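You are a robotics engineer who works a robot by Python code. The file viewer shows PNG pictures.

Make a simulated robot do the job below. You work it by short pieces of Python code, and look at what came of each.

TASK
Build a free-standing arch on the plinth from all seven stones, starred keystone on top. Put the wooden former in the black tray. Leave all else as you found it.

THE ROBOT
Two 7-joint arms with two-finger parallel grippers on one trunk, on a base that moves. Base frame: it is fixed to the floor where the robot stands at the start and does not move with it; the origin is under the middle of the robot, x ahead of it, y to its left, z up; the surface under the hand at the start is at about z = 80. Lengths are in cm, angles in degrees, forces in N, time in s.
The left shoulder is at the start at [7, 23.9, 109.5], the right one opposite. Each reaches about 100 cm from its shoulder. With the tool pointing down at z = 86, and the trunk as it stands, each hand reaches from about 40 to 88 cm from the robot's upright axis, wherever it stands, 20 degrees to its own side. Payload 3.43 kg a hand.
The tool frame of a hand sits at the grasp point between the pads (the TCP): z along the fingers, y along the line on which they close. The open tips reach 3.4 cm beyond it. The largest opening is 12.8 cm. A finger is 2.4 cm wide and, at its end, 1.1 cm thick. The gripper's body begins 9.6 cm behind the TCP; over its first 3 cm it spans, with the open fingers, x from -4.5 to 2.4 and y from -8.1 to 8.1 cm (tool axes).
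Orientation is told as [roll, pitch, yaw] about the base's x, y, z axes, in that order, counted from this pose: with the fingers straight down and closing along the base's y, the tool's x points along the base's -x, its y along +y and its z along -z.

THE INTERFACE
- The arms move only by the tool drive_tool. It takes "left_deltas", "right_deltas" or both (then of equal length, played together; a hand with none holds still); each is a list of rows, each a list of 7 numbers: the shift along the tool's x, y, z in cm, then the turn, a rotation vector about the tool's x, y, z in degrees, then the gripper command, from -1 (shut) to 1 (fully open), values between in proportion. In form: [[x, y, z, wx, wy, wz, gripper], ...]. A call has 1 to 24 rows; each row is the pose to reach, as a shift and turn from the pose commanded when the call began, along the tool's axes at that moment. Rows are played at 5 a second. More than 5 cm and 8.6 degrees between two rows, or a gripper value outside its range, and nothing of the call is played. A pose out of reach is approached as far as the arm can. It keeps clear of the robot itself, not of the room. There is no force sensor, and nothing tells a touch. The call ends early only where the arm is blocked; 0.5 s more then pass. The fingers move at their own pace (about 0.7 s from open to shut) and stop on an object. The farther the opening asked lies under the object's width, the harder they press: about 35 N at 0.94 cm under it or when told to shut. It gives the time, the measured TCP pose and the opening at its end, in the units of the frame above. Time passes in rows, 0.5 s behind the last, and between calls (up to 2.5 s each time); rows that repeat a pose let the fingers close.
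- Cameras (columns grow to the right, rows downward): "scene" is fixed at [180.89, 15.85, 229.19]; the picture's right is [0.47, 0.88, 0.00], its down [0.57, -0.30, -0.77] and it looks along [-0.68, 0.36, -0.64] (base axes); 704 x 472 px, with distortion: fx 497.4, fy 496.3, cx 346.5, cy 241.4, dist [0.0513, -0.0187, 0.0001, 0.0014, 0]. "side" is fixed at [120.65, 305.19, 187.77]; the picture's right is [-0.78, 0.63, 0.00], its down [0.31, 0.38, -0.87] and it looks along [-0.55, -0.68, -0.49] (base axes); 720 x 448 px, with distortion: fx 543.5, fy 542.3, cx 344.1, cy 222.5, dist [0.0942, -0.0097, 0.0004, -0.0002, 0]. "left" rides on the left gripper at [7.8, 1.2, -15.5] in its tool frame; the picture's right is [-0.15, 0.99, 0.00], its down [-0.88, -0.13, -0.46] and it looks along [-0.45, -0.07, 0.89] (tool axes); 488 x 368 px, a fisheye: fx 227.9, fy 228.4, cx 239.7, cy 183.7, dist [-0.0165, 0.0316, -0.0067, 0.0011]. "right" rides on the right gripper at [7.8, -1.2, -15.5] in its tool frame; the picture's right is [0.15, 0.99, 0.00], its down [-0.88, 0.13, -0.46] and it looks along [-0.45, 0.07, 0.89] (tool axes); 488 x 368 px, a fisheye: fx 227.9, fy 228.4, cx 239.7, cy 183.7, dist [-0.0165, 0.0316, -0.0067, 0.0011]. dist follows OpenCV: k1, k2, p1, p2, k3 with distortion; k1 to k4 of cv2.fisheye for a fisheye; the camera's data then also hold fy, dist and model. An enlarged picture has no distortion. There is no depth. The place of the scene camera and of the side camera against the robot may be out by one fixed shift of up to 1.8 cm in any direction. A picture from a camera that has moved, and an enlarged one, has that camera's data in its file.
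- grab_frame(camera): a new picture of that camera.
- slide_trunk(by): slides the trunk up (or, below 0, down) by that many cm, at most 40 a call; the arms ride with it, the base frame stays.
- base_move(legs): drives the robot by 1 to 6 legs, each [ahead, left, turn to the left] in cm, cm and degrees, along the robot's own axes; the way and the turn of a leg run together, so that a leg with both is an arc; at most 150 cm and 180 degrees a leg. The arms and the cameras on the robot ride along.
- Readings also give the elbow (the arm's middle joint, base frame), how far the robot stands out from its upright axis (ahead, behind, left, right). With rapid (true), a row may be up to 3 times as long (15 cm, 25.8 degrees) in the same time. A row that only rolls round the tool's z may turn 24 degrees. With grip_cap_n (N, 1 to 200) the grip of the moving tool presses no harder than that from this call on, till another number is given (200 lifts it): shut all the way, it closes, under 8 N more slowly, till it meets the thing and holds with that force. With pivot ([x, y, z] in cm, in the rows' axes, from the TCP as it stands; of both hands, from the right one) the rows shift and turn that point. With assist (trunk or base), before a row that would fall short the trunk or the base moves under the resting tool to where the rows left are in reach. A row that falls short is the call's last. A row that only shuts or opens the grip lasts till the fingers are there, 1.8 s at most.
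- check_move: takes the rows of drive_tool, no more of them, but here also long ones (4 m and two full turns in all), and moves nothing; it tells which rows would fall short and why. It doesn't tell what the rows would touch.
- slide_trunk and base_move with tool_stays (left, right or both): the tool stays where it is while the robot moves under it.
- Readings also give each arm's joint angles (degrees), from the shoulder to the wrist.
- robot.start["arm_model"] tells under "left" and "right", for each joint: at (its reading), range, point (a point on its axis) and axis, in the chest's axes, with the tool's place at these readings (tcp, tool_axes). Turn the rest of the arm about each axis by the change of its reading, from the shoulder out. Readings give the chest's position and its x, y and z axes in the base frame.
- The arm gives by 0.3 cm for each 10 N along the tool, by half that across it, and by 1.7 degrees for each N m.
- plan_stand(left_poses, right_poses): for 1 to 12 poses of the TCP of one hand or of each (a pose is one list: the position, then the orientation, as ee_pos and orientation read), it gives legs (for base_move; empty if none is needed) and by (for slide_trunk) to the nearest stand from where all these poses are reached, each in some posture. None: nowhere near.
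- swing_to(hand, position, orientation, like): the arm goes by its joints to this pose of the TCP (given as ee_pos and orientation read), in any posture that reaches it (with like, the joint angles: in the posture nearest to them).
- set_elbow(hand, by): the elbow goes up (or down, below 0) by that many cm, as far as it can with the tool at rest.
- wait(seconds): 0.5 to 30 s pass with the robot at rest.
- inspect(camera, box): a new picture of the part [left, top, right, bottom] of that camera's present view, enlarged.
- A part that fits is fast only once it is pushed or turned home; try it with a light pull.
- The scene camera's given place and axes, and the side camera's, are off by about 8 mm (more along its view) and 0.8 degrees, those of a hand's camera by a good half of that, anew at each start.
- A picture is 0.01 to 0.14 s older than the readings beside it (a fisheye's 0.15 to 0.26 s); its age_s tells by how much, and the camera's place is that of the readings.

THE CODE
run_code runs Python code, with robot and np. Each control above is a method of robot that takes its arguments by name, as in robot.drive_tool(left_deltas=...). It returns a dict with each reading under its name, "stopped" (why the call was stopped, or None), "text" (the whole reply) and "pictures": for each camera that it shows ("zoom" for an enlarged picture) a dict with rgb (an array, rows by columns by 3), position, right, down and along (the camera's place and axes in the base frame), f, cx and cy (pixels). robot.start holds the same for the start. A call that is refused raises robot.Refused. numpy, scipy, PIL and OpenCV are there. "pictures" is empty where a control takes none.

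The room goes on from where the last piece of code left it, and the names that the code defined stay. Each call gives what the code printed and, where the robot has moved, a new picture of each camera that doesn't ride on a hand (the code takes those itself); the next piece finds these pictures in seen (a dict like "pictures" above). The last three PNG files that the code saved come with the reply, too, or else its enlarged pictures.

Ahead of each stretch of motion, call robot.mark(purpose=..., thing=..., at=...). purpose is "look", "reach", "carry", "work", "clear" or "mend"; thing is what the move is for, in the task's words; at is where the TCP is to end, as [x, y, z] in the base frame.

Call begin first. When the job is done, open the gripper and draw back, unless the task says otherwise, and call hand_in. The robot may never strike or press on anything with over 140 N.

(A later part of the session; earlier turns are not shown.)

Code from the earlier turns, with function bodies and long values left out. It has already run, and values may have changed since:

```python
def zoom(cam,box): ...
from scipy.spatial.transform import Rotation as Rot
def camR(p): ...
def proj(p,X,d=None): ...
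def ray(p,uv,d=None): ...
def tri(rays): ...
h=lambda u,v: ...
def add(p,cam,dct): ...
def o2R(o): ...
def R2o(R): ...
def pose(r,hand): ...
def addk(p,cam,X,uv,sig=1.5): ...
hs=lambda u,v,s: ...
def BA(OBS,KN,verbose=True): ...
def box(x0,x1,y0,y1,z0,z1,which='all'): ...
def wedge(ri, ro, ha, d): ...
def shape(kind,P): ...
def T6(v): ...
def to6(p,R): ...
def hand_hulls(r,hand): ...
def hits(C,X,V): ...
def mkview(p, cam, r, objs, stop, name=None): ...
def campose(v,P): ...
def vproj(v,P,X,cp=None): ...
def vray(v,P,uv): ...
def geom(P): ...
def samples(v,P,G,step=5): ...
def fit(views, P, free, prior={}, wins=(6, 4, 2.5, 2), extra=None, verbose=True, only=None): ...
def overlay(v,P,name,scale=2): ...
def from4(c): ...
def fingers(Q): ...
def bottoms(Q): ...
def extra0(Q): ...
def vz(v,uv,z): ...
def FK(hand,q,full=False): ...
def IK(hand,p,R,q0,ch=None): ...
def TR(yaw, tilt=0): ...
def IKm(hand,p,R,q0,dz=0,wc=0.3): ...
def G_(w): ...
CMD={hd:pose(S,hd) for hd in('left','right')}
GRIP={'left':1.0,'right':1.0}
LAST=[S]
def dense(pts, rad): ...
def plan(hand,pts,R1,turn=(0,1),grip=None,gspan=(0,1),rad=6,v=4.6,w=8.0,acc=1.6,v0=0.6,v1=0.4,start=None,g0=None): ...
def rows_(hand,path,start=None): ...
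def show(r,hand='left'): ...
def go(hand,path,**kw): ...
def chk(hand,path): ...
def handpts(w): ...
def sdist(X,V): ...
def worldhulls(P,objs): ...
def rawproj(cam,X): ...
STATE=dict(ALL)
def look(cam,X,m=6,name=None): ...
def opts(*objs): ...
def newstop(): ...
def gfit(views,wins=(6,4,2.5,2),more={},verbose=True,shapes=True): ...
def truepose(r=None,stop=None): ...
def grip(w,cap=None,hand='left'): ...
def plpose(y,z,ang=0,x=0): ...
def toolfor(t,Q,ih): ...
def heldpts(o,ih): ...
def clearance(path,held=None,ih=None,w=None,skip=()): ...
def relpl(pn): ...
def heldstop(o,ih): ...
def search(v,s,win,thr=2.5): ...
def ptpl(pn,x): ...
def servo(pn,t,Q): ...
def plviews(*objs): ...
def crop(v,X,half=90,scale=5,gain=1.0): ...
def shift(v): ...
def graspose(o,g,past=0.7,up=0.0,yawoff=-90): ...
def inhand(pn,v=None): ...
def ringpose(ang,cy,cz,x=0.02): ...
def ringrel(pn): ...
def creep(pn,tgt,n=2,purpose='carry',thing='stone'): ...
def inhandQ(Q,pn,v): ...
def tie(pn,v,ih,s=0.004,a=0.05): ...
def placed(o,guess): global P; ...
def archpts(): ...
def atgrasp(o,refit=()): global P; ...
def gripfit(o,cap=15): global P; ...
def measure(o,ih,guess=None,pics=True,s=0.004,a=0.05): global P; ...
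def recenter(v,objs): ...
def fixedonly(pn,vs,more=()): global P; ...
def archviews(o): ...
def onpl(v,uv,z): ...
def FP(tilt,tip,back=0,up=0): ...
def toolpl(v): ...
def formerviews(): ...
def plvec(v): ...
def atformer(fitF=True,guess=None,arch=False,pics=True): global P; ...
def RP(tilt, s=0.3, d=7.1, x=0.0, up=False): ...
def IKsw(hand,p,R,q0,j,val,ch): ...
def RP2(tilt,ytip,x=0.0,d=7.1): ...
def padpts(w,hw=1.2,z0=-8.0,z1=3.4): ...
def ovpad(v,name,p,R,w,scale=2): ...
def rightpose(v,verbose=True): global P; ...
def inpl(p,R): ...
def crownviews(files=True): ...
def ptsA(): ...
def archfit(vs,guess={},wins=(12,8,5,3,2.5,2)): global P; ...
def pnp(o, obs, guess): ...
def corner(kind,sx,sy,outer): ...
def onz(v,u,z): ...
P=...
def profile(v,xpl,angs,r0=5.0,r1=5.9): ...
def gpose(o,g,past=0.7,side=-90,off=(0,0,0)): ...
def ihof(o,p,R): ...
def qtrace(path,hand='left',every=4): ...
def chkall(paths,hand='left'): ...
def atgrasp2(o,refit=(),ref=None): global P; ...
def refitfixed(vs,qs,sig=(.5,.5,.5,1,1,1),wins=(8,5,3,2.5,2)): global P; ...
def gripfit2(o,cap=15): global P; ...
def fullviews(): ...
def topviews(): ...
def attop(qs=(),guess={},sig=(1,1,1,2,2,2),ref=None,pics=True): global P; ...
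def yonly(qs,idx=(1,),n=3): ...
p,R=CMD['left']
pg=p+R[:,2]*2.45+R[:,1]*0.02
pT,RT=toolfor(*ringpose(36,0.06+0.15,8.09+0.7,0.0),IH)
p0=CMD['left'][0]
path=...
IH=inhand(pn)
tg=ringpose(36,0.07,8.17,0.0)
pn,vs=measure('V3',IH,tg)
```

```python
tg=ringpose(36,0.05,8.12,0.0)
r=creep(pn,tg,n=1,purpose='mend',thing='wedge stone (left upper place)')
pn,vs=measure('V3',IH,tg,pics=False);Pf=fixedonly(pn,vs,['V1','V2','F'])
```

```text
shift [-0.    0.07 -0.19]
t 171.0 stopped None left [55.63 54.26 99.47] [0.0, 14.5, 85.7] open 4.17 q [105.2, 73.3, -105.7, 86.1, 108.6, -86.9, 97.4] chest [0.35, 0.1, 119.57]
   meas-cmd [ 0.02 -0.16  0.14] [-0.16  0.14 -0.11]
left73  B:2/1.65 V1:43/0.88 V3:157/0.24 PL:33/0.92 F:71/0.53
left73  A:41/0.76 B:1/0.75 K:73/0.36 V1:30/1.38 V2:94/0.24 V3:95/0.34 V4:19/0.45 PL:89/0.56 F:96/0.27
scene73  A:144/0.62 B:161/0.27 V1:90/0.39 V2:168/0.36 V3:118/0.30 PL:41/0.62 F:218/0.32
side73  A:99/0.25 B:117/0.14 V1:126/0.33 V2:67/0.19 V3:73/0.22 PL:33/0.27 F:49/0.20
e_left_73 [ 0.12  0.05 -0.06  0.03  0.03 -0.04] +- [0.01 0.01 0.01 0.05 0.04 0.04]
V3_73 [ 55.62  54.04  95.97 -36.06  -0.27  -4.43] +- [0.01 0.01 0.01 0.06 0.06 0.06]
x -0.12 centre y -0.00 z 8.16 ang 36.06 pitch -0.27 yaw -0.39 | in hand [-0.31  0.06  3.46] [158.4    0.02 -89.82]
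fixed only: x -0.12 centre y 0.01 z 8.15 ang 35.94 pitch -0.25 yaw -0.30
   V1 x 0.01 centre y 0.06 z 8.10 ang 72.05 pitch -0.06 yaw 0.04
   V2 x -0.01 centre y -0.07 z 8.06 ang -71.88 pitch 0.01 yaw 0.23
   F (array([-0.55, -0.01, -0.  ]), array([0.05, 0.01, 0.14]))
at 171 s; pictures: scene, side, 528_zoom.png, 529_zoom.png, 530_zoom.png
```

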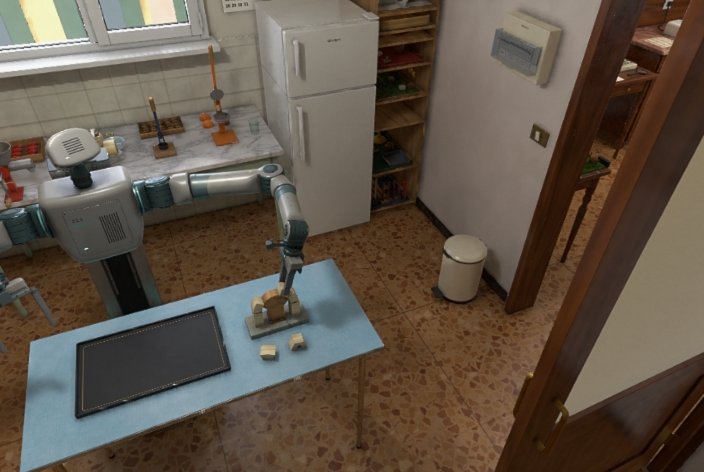

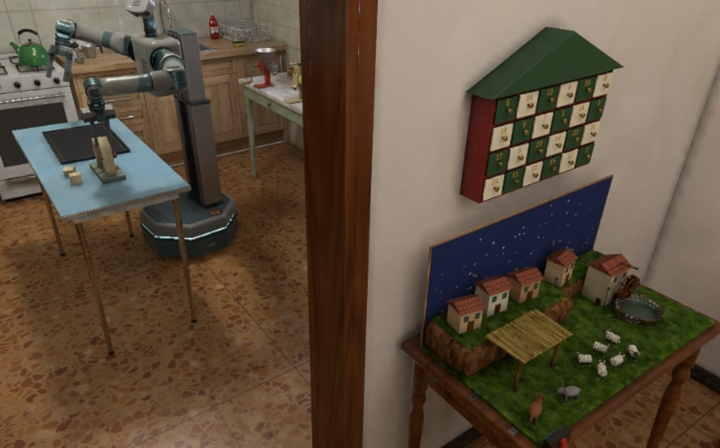

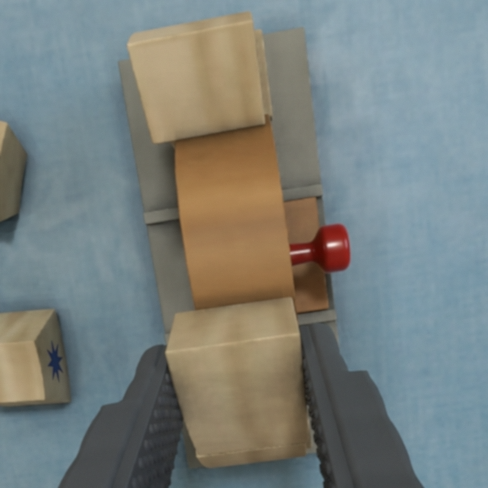

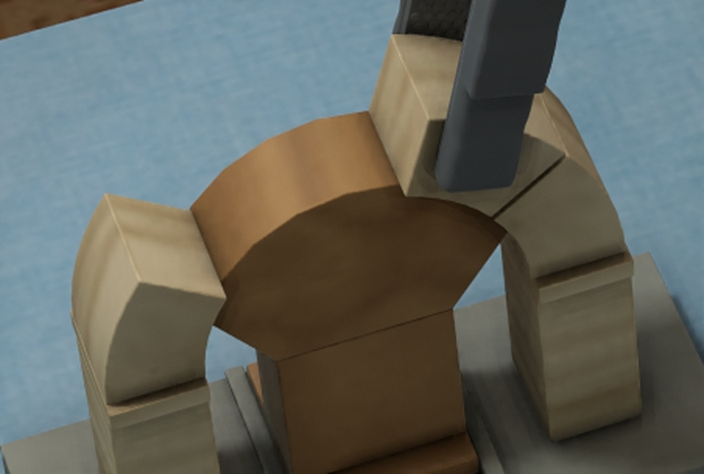

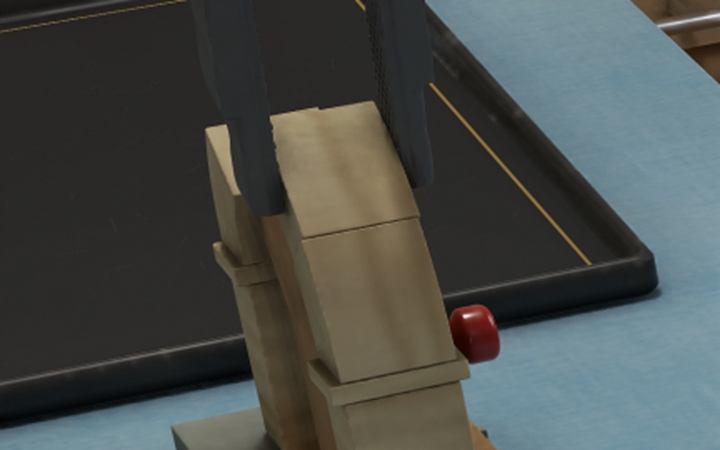

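```python
p,R=CMD['left'];pe=p+plvec([0.10,0.02,0.0])
robot.mark(purpose='mend',thing='wedge stone (left upper place)',at=[float(x) for x in pe])
r=go('left',[(pe,R,-1),(pe,R,-1),(pe,R,G_(5.7))])
vs=placed('V3',ringpose(36,0.05,8.09,-0.02));Pf=fixedonly('V3_s',vs,['V1','V2','F'])
pG,RG=gpose('V4',-15,past=0.55,side=90);print(R2o(RG),RG[:,2])
path=plan('left',[pe-R[:,2]*5.5,plpose(-2,22.5,0,11)[0],pG-RG[:,2]*8,pG],RG,turn=(0.15,0.8),grip=G_(5.7),rad=[3,6,4],v=4.2,acc=1.2,v0=0.5,v1=0.2)
clearance(path);chk('left',path)
```

```text
t 171.8 stopped None left [55.76 54.51 99.43] [0.0, 14.4, 85.9] open 5.66 q [105.1, 73.1, -105.7, 85.6, 108.7, -87.1, 97.2] chest [0.36, 0.11, 119.56]
   meas-cmd [0.05 0.08 0.1 ] [-0.06  0.13  0.09]
left74  B:28/1.11 V1:45/0.97 V3:209/0.33 PL:50/0.48 F:97/0.43
left74  A:24/0.72 B:14/1.04 K:59/0.23 V1:22/0.57 V2:92/0.36 V3:119/0.23 V4:19/0.61 PL:101/0.42 F:109/0.20
scene74  A:143/0.62 B:158/0.27 V1:73/0.56 V2:168/0.33 V3:112/0.33 PL:41/0.57 F:218/0.33
side74  A:99/0.23 B:117/0.17 V1:126/0.37 V2:39/0.20 V3:114/0.25 PL:33/0.30 F:50/0.23
e_left_74 [ 0.1   0.19 -0.01  0.07  0.13  0.08] +- [0.01 0.01 0.02 0.04 0.04 0.04]
V3_s [ 55.78  54.04  95.93 -35.58  -0.13  -4.1 ] +- [0.01 0.01 0.01 0.12 0.19 0.1 ]
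x 0.03 centre y 0.06 z 8.08 ang 35.58 pitch -0.13 yaw -0.06
fixed only: x 0.04 centre y 0.08 z 8.08 ang 35.41 pitch -0.17 yaw -0.00
   V1 x 0.01 centre y 0.09 z 8.09 ang 71.92 pitch -0.05 yaw -0.01
   V2 x -0.01 centre y -0.07 z 8.07 ang -71.87 pitch 0.01 yaw 0.19
   F (array([-0.55, -0.01, -0.  ]), array([0.05, 0.  , 0.12]))
[-0.02 14.99 64.16] [-0.11 -0.23 -0.97]
14 rows V3:0.7/z96.7 V3:1.0/z98.6 V3:3.0/z100.9 V3:2.6/z101.0 V3:2.2/z100.8 V3:4.2/z99.2 V3:6.0/z96.2 V3:6.0/z92.6 V3:5.4/z89.2 V4:3.4/z86.4 V4:1.1/z84.1 V4:0.8/z82.4 V4:0.8/z81.3 V4:0.8/z80.8
14 rows: every row is in reach
at 172 s; pictures: scene, side, o1.png, o2.png
```

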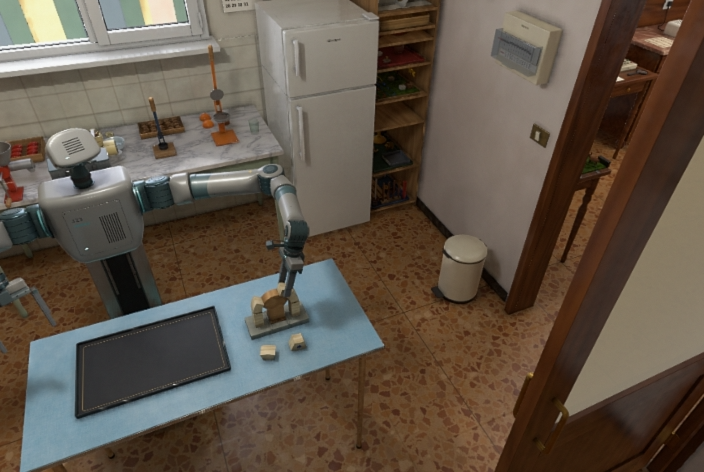

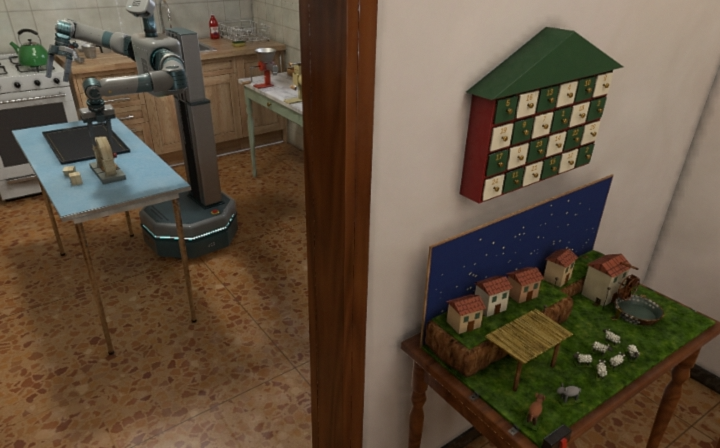

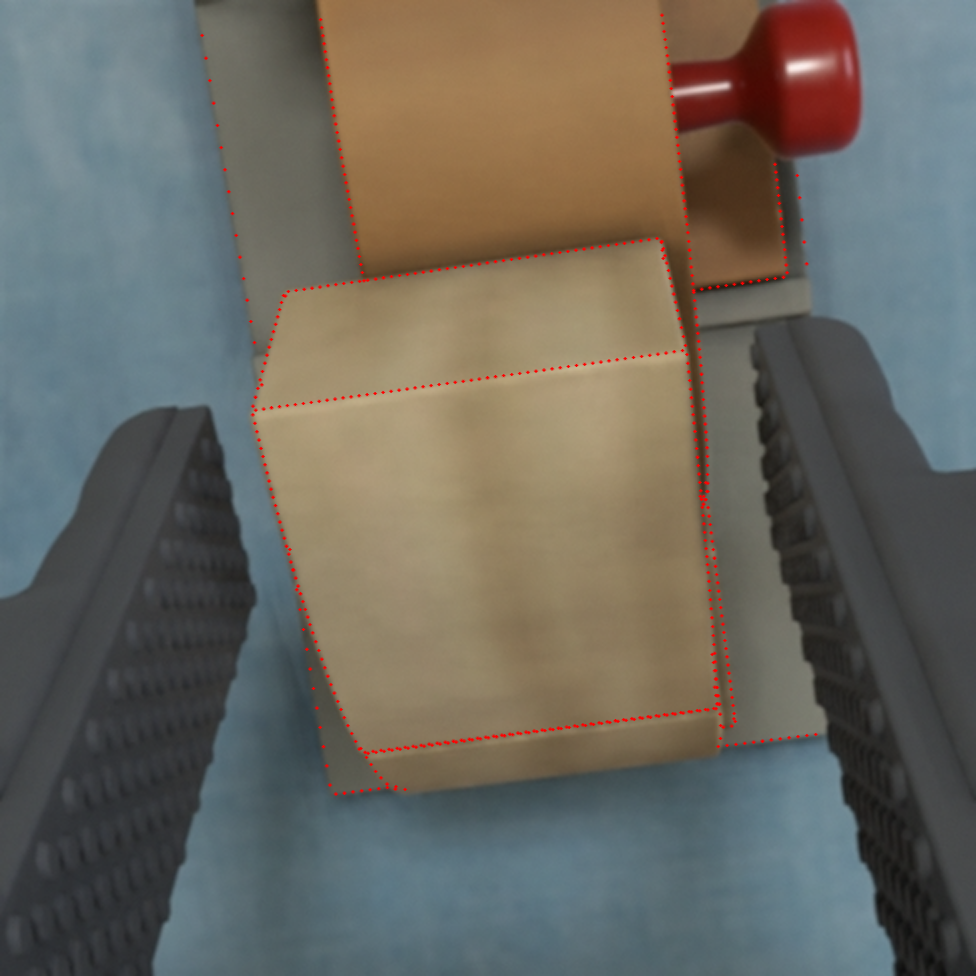

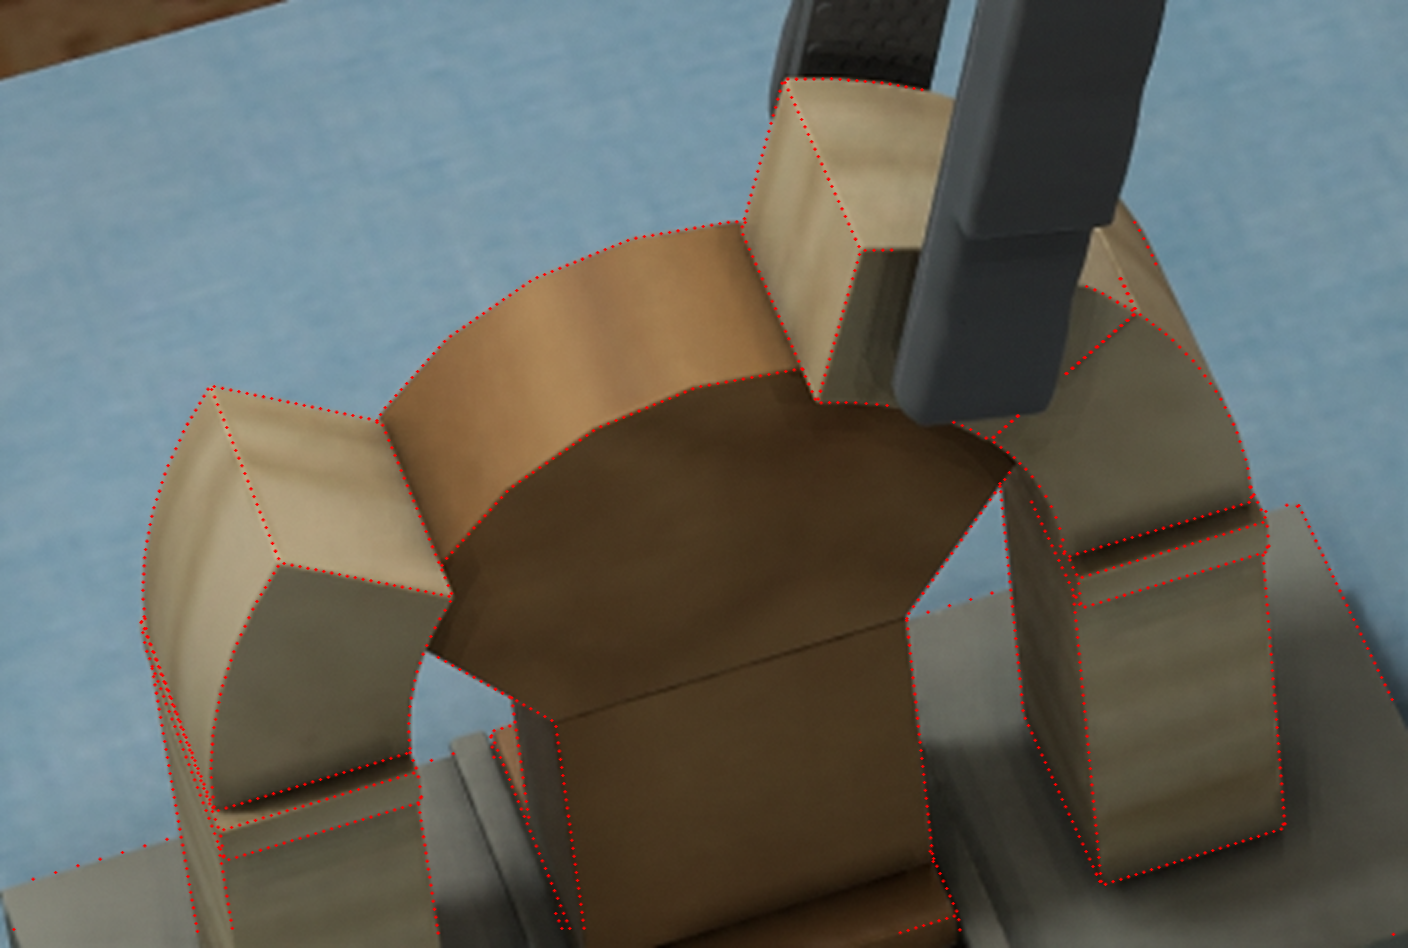

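```python
P[STATE['V1']]=Pf[STATE['V1']]
path=plan('left',[pe-R[:,2]*6.5,plpose(-2,23.5,0,12)[0],pG-RG[:,2]*8,pG],RG,turn=(0.17,0.8),grip=G_(5.7),rad=[3,6,4],v=4.2,acc=1.2,v0=0.5,v1=0.2)
clearance(path)
robot.mark(purpose='mend',thing='fallen wedge stone on the far side',at=[float(x) for x in pG])
r=go('left',path)
vs=atgrasp2('V4',ref=['V4'])
```

```text
14 rows V3:0.7/z96.7 V3:1.3/z98.9 V3:3.9/z101.7 V3:3.4/z102.0 V3:2.9/z101.9 V3:5.0/z100.7 V3:6.2/z97.6 V3:6.8/z93.7 V3:5.5/z90.0 V4:3.9/z86.8 V4:1.4/z84.4 V4:0.8/z82.5 V4:0.8/z81.4 V4:0.8/z80.8
t 175.9 stopped None left [69.67 42.08 84.52] [-0.1, 15.2, 64.3] open 5.66 q [87.0, 44.7, -106.0, 58.6, 113.0, -77.1, 73.4] chest [0.5, -0.03, 119.31]
   meas-cmd [0.19 0.12 0.09] [-0.22  0.02  0.17]
left75  V4:159/0.28
e_left_75 [ 0.1   0.02 -0.02 -0.01 -0.01 -0.04] +- [0.01 0.01 0.03 0.12 0.12 0.09]
stone in hand frame [0.26 0.13 2.99] [-164.67   -0.13  -89.92]
at 176 s; pictures: scene, side, o1.png, o2.png, o3.png
```

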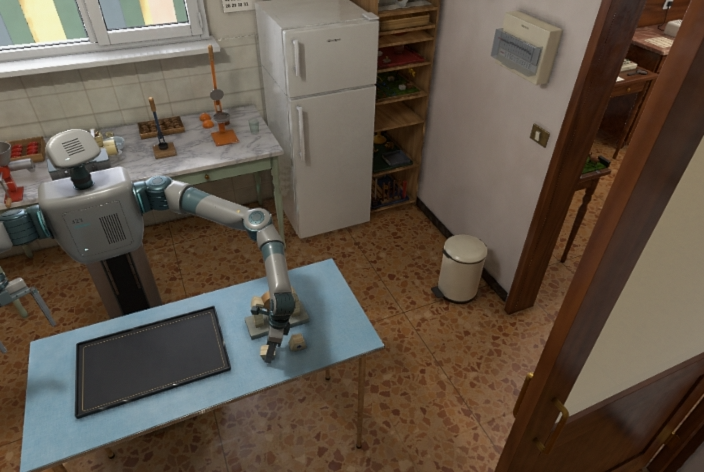

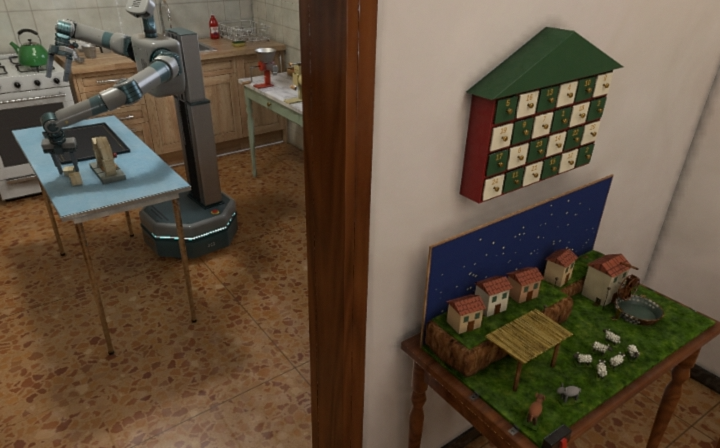

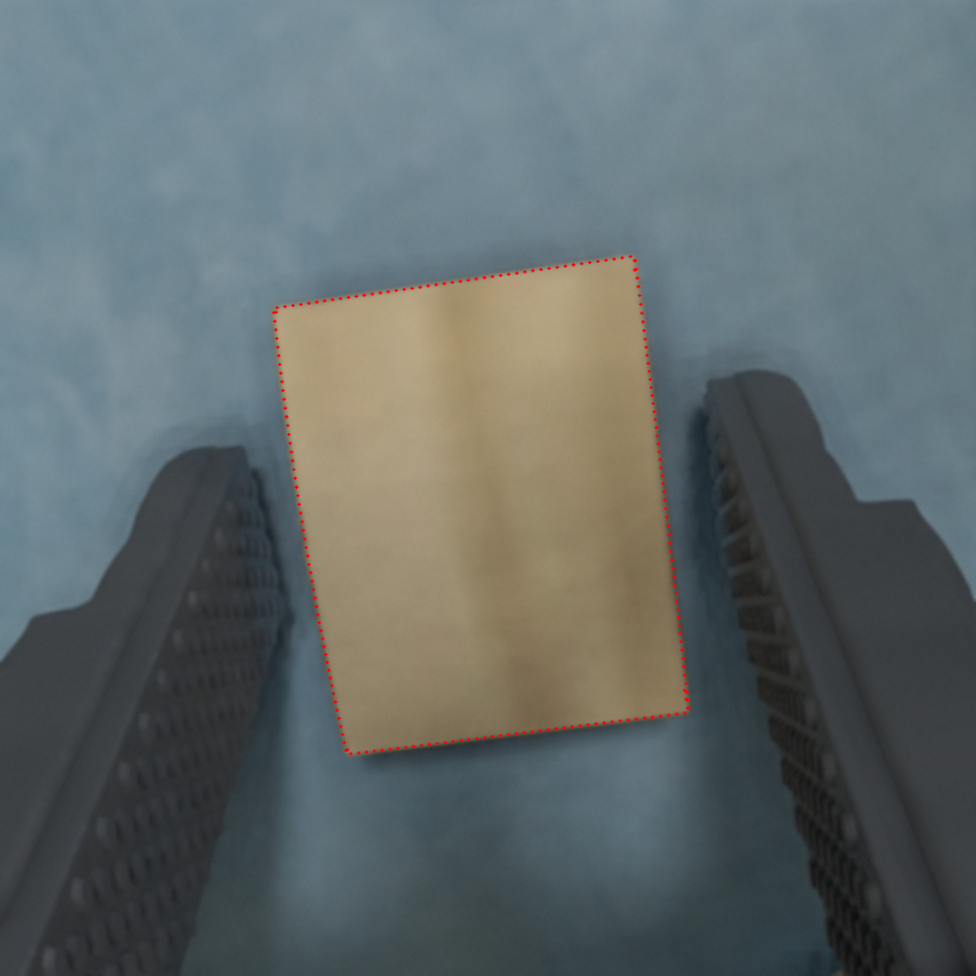

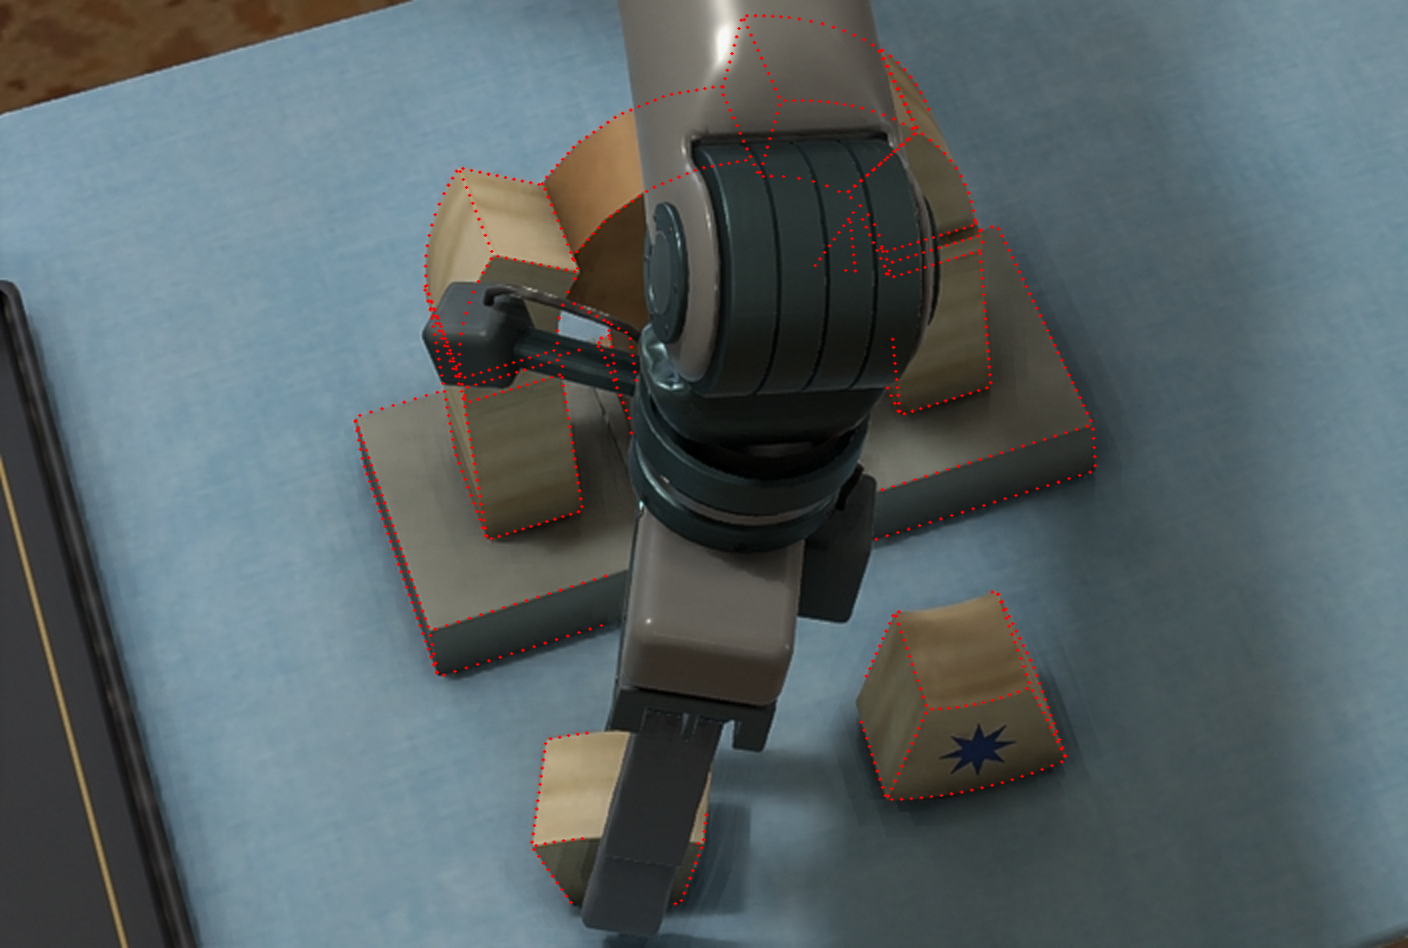

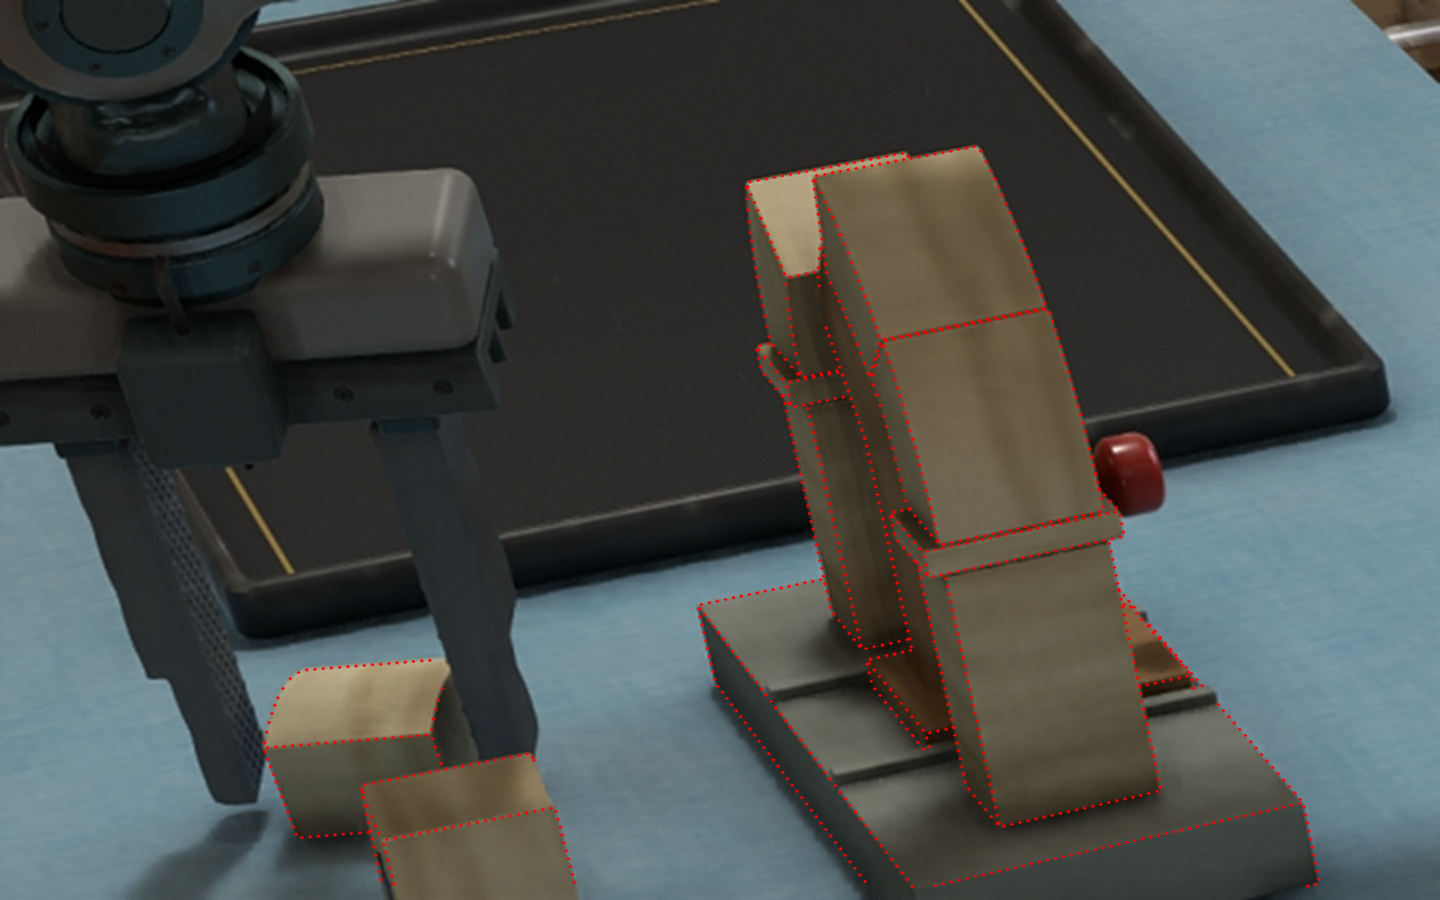

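```python
IH=gripfit2('V4')
assert 3.7<LAST[0]['left_opening']<4.4
pT,RT=toolfor(*ringpose(-36,-0.07-0.05,8.08+0.7,0.0),IH);p0=CMD['left'][0];print(R2o(RT),RT[:,2],RT[:,0])
path=plan('left',[p0+[0,0,12],plpose(-7,25,0,8)[0],pT+plvec([0,-0.6,6.0]),pT],RT,turn=(0.1,0.8),rad=[6,5,3.5],v=4.2,acc=1.0,v0=0.4,v1=0.2,w=8.2)
clearance(path,'V4',IH,w=4.2);chk('left',path)
robot.mark(purpose='mend',thing='wedge stone (right upper place)',at=[float(x) for x in pT])
r=go('left',path)
pn,vs=measure('V4',IH,s=0.03,a=0.3);Pf=fixedonly(pn,vs,['V1','V2','V3','F'])
```

```text
t 177.1 stopped None left [69.65 42.04 84.5 ] [0.0, 15.0, 64.2] open 4.17 q [87.1, 44.7, -106.0, 58.8, 112.7, -77.0, 73.7] chest [0.49, -0.03, 119.31]
   meas-cmd [0.17 0.08 0.07] [0.   0.02 0.04]
left76  V4:129/0.11
e_left_76 [ 0.18  0.14  0.04  0.   -0.01  0.02] +- [0.01 0.01 0.03 0.12 0.12 0.09]
in hand [0.25 0.06 2.93] [-164.95    0.    -90.  ]
[  0.   -20.95  85.95] [ 0.03  0.36 -0.93] [-0.07 -0.93 -0.36]
14 rows V2:4.9/z80.6 V2:4.9/z82.4 F:5.5/z85.0 V3:5.6/z88.5 V3:6.9/z92.2 V2:5.6/z95.6 V2:4.5/z98.8 V2:4.9/z100.8 V2:5.2/z100.6 V2:4.3/z99.1 V2:2.9/z97.1 V2:1.7/z95.5 V2:0.9/z94.5 V2:0.5/z94.0
14 rows: every row is in reach
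t 180.3 stopped None left [55.   44.76 99.57] [0.1, -20.8, 85.8] open 4.18 q [114.7, 59.1, -119.1, 112.2, 84.1, -93.3, 136.1] chest [0.46, -0.01, 119.27]
   meas-cmd [-0.14  0.07  0.14] [-0.14  0.1  -0.12]
left77  A:9/0.60 B:1/0.44 V2:87/0.28 V3:60/0.66 V4:141/0.44 PL:21/1.09 F:43/0.53
left77  A:110/0.58 B:1/0.38 K:80/0.29 V2:81/0.29 V3:6/0.11 V4:85/0.32 PL:155/0.14 F:34/0.42
scene77  A:148/0.49 B:174/0.32 V1:105/0.72 V2:146/0.48 V3:176/0.31 V4:121/0.74 PL:31/0.54 F:188/0.44
side77  A:96/0.18 B:116/0.22 V1:126/0.38 V2:54/0.34 V3:120/0.20 V4:77/0.37 PL:33/0.31 F:52/0.31
e_left_77 [ 0.17 -0.17  0.05 -0.01  0.05  0.15] +- [0.01 0.01 0.01 0.04 0.04 0.04]
V4_77 [55.12 45.55 96.75 35.52 -0.   -4.08] +- [0.01 0.01 0.01 0.18 0.19 0.15]
x -0.02 centre y -0.13 z 8.90 ang -35.52 pitch -0.00 yaw -0.04 | in hand [0.29 0.05 2.88] [-165.28    0.08  -89.86]
fixed only: x -0.02 centre y -0.11 z 8.90 ang -35.81 pitch 0.08 yaw -0.11
   V1 x 0.01 centre y 0.09 z 8.09 ang 71.98 pitch -0.13 yaw -0.07
   V2 x 0.00 centre y -0.05 z 8.10 ang -72.13 pitch 0.03 yaw 0.26
   V3 x 0.04 centre y 0.07 z 8.08 ang 35.52 pitch -0.16 yaw -0.01
   F (array([-0.56, -0.01,  0.  ]), array([0.03, 0.13, 0.15]))
at 180 s; pictures: scene, side, o1.png, o2.png, o3.png
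```

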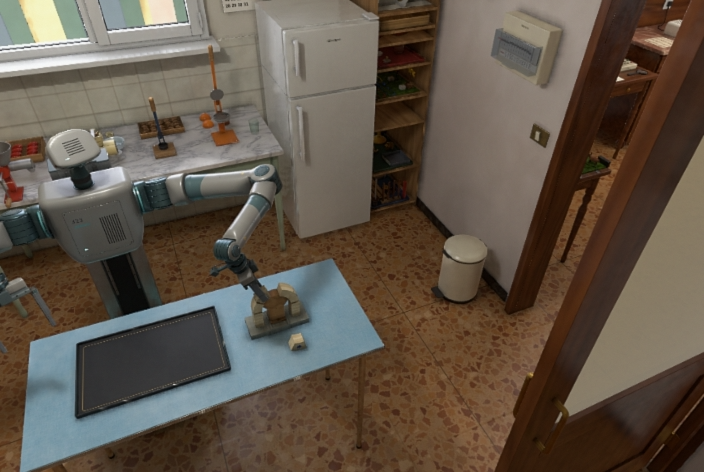

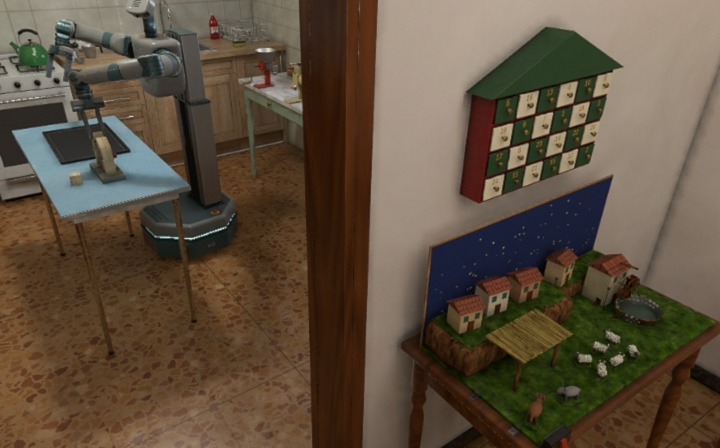

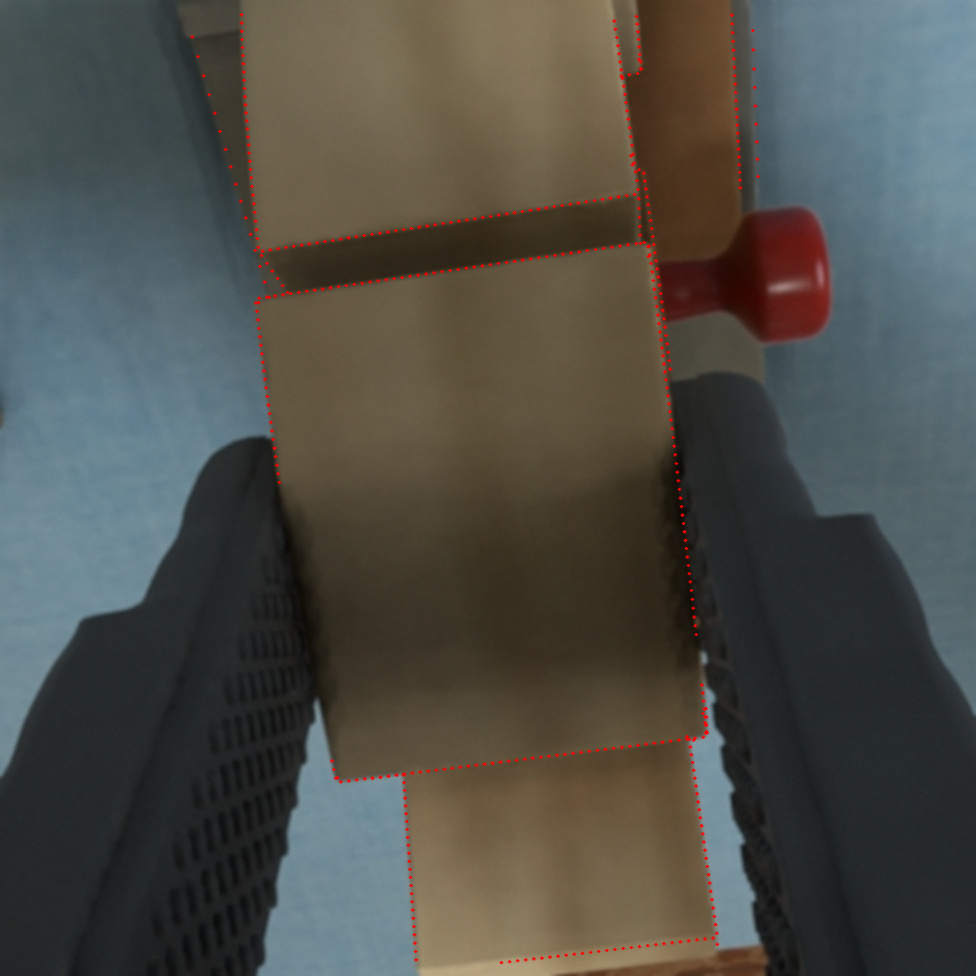

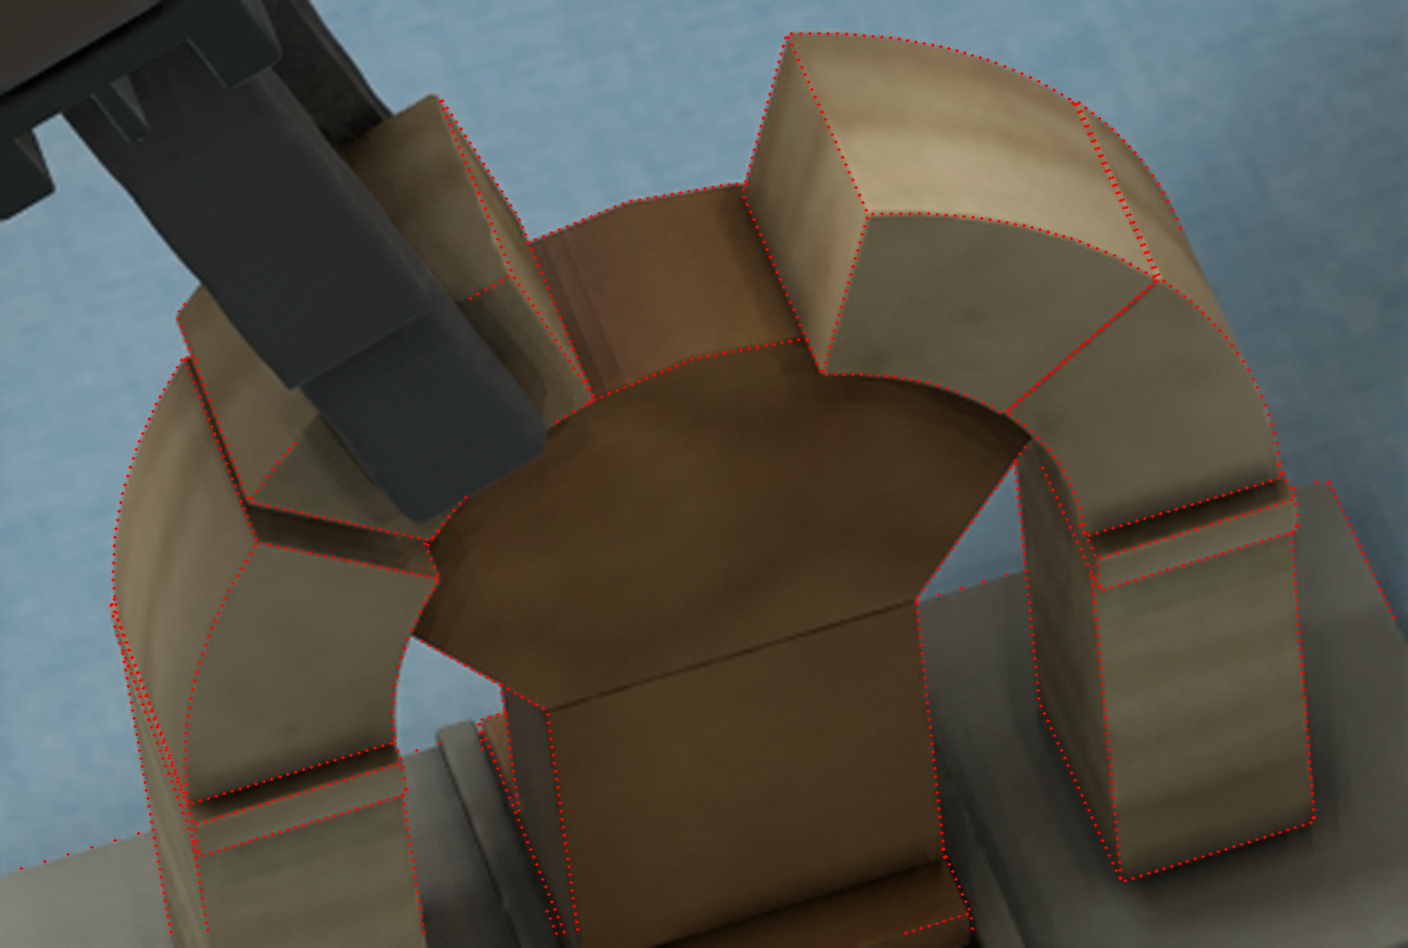

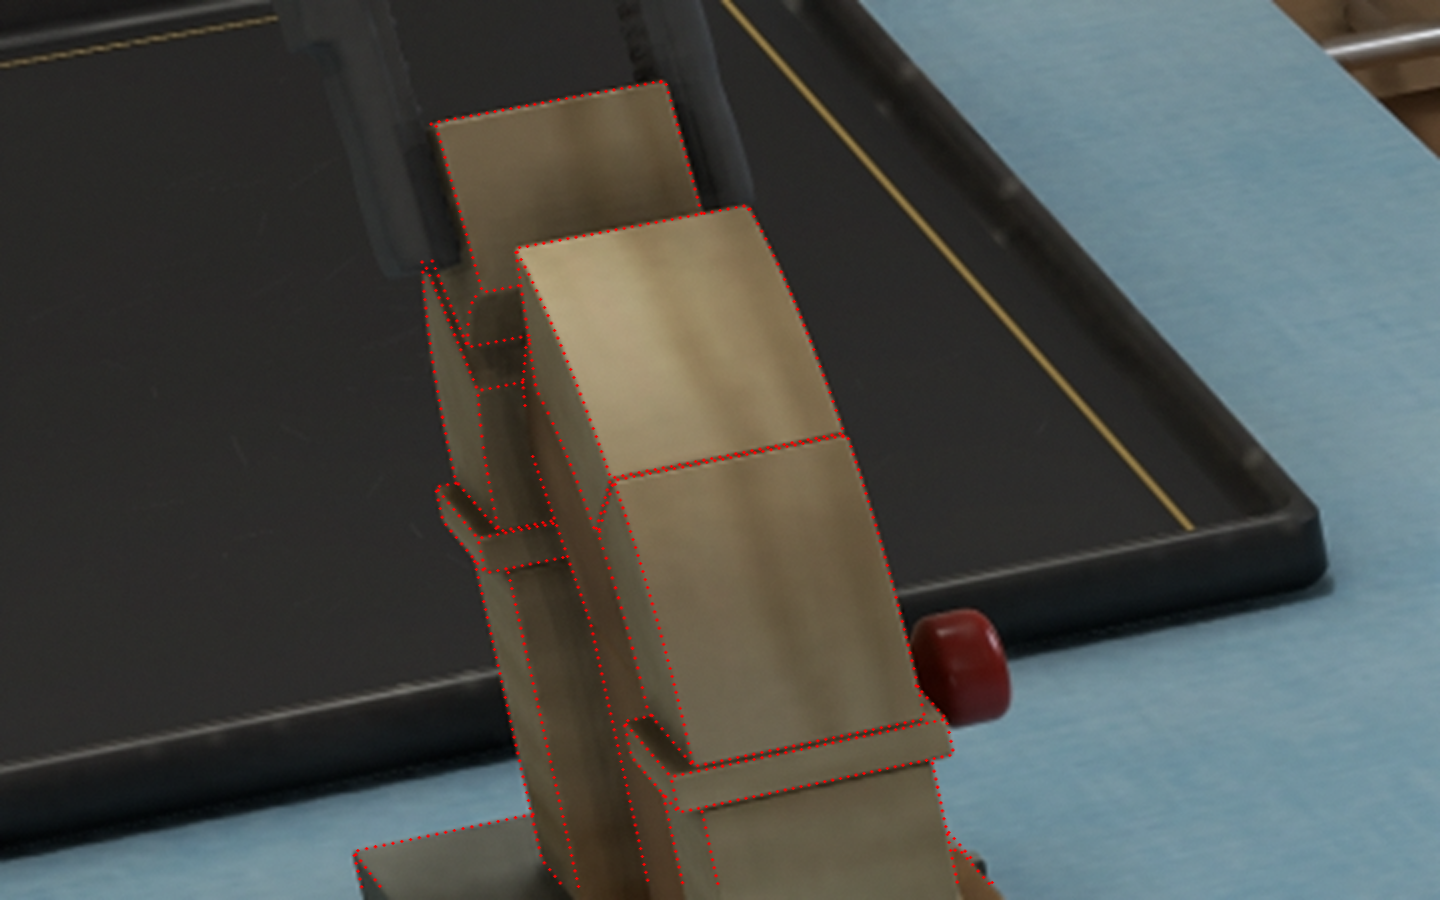

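```python
IH=inhand(pn);t,Q=ringpose(-36.1,-0.05,8.15,0.0);tg=(t,Rot.from_euler('z',0.2,degrees=True).as_matrix()@Q)
r=creep(pn,tg,n=3,purpose='mend',thing='wedge stone (right upper place)')
pn,vs=measure('V4',IH,tg);Pf=fixedonly(pn,vs,['V1','V2','V3','F'])
```

```text
shift [ 0.03 -0.01 -0.8 ]
t 181.1 stopped None left [55.05 44.68 98.8 ] [-0.2, -21.3, 86.0] open 4.18 q [113.9, 58.8, -119.3, 112.3, 83.1, -92.8, 136.7] chest [0.46, -0.02, 119.27]
   meas-cmd [-0.12 -0.    0.17] [-0.24 -0.17 -0.26]
left78  A:11/0.87 V1:1/1.11 V2:57/0.45 V3:67/0.44 V4:146/0.62 PL:25/1.04 F:37/0.58
left78  A:107/0.61 K:81/0.33 V1:1/1.15 V2:86/0.51 V3:24/0.51 V4:83/0.23 PL:158/0.22 F:32/0.55
scene78  A:147/0.43 B:171/0.28 V1:105/0.81 V2:124/0.58 V3:174/0.30 V4:96/1.07 PL:31/0.63 F:186/0.42
side78  A:98/0.22 B:117/0.20 V1:125/0.36 V2:43/0.33 V3:120/0.18 V4:72/0.38 PL:33/0.30 F:55/0.31
e_left_78 [ 0.14 -0.03  0.02  0.09  0.05  0.07] +- [0.01 0.01 0.01 0.04 0.04 0.04]
V4_78 [55.27 45.51 96.1  36.1  -0.14 -4.15] +- [0.01 0.01 0.01 0.06 0.06 0.06]
x 0.12 centre y -0.10 z 8.29 ang -36.10 pitch -0.14 yaw -0.11 | in hand [0.28 0.05 2.88] [-165.29    0.08  -89.86]
fixed only: x 0.14 centre y -0.09 z 8.28 ang -36.31 pitch -0.07 yaw -0.23
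   V1 x 0.01 centre y 0.09 z 8.10 ang 71.99 pitch -0.14 yaw -0.06
   V2 x -0.00 centre y -0.05 z 8.08 ang -71.89 pitch 0.05 yaw 0.37
   V3 x 0.04 centre y 0.07 z 8.08 ang 35.52 pitch -0.17 yaw -0.02
   F (array([-0.56, -0.01,  0.01]), array([0.04, 0.12, 0.13]))
at 181 s; pictures: scene, side, o1.png, o2.png, o3.png
```

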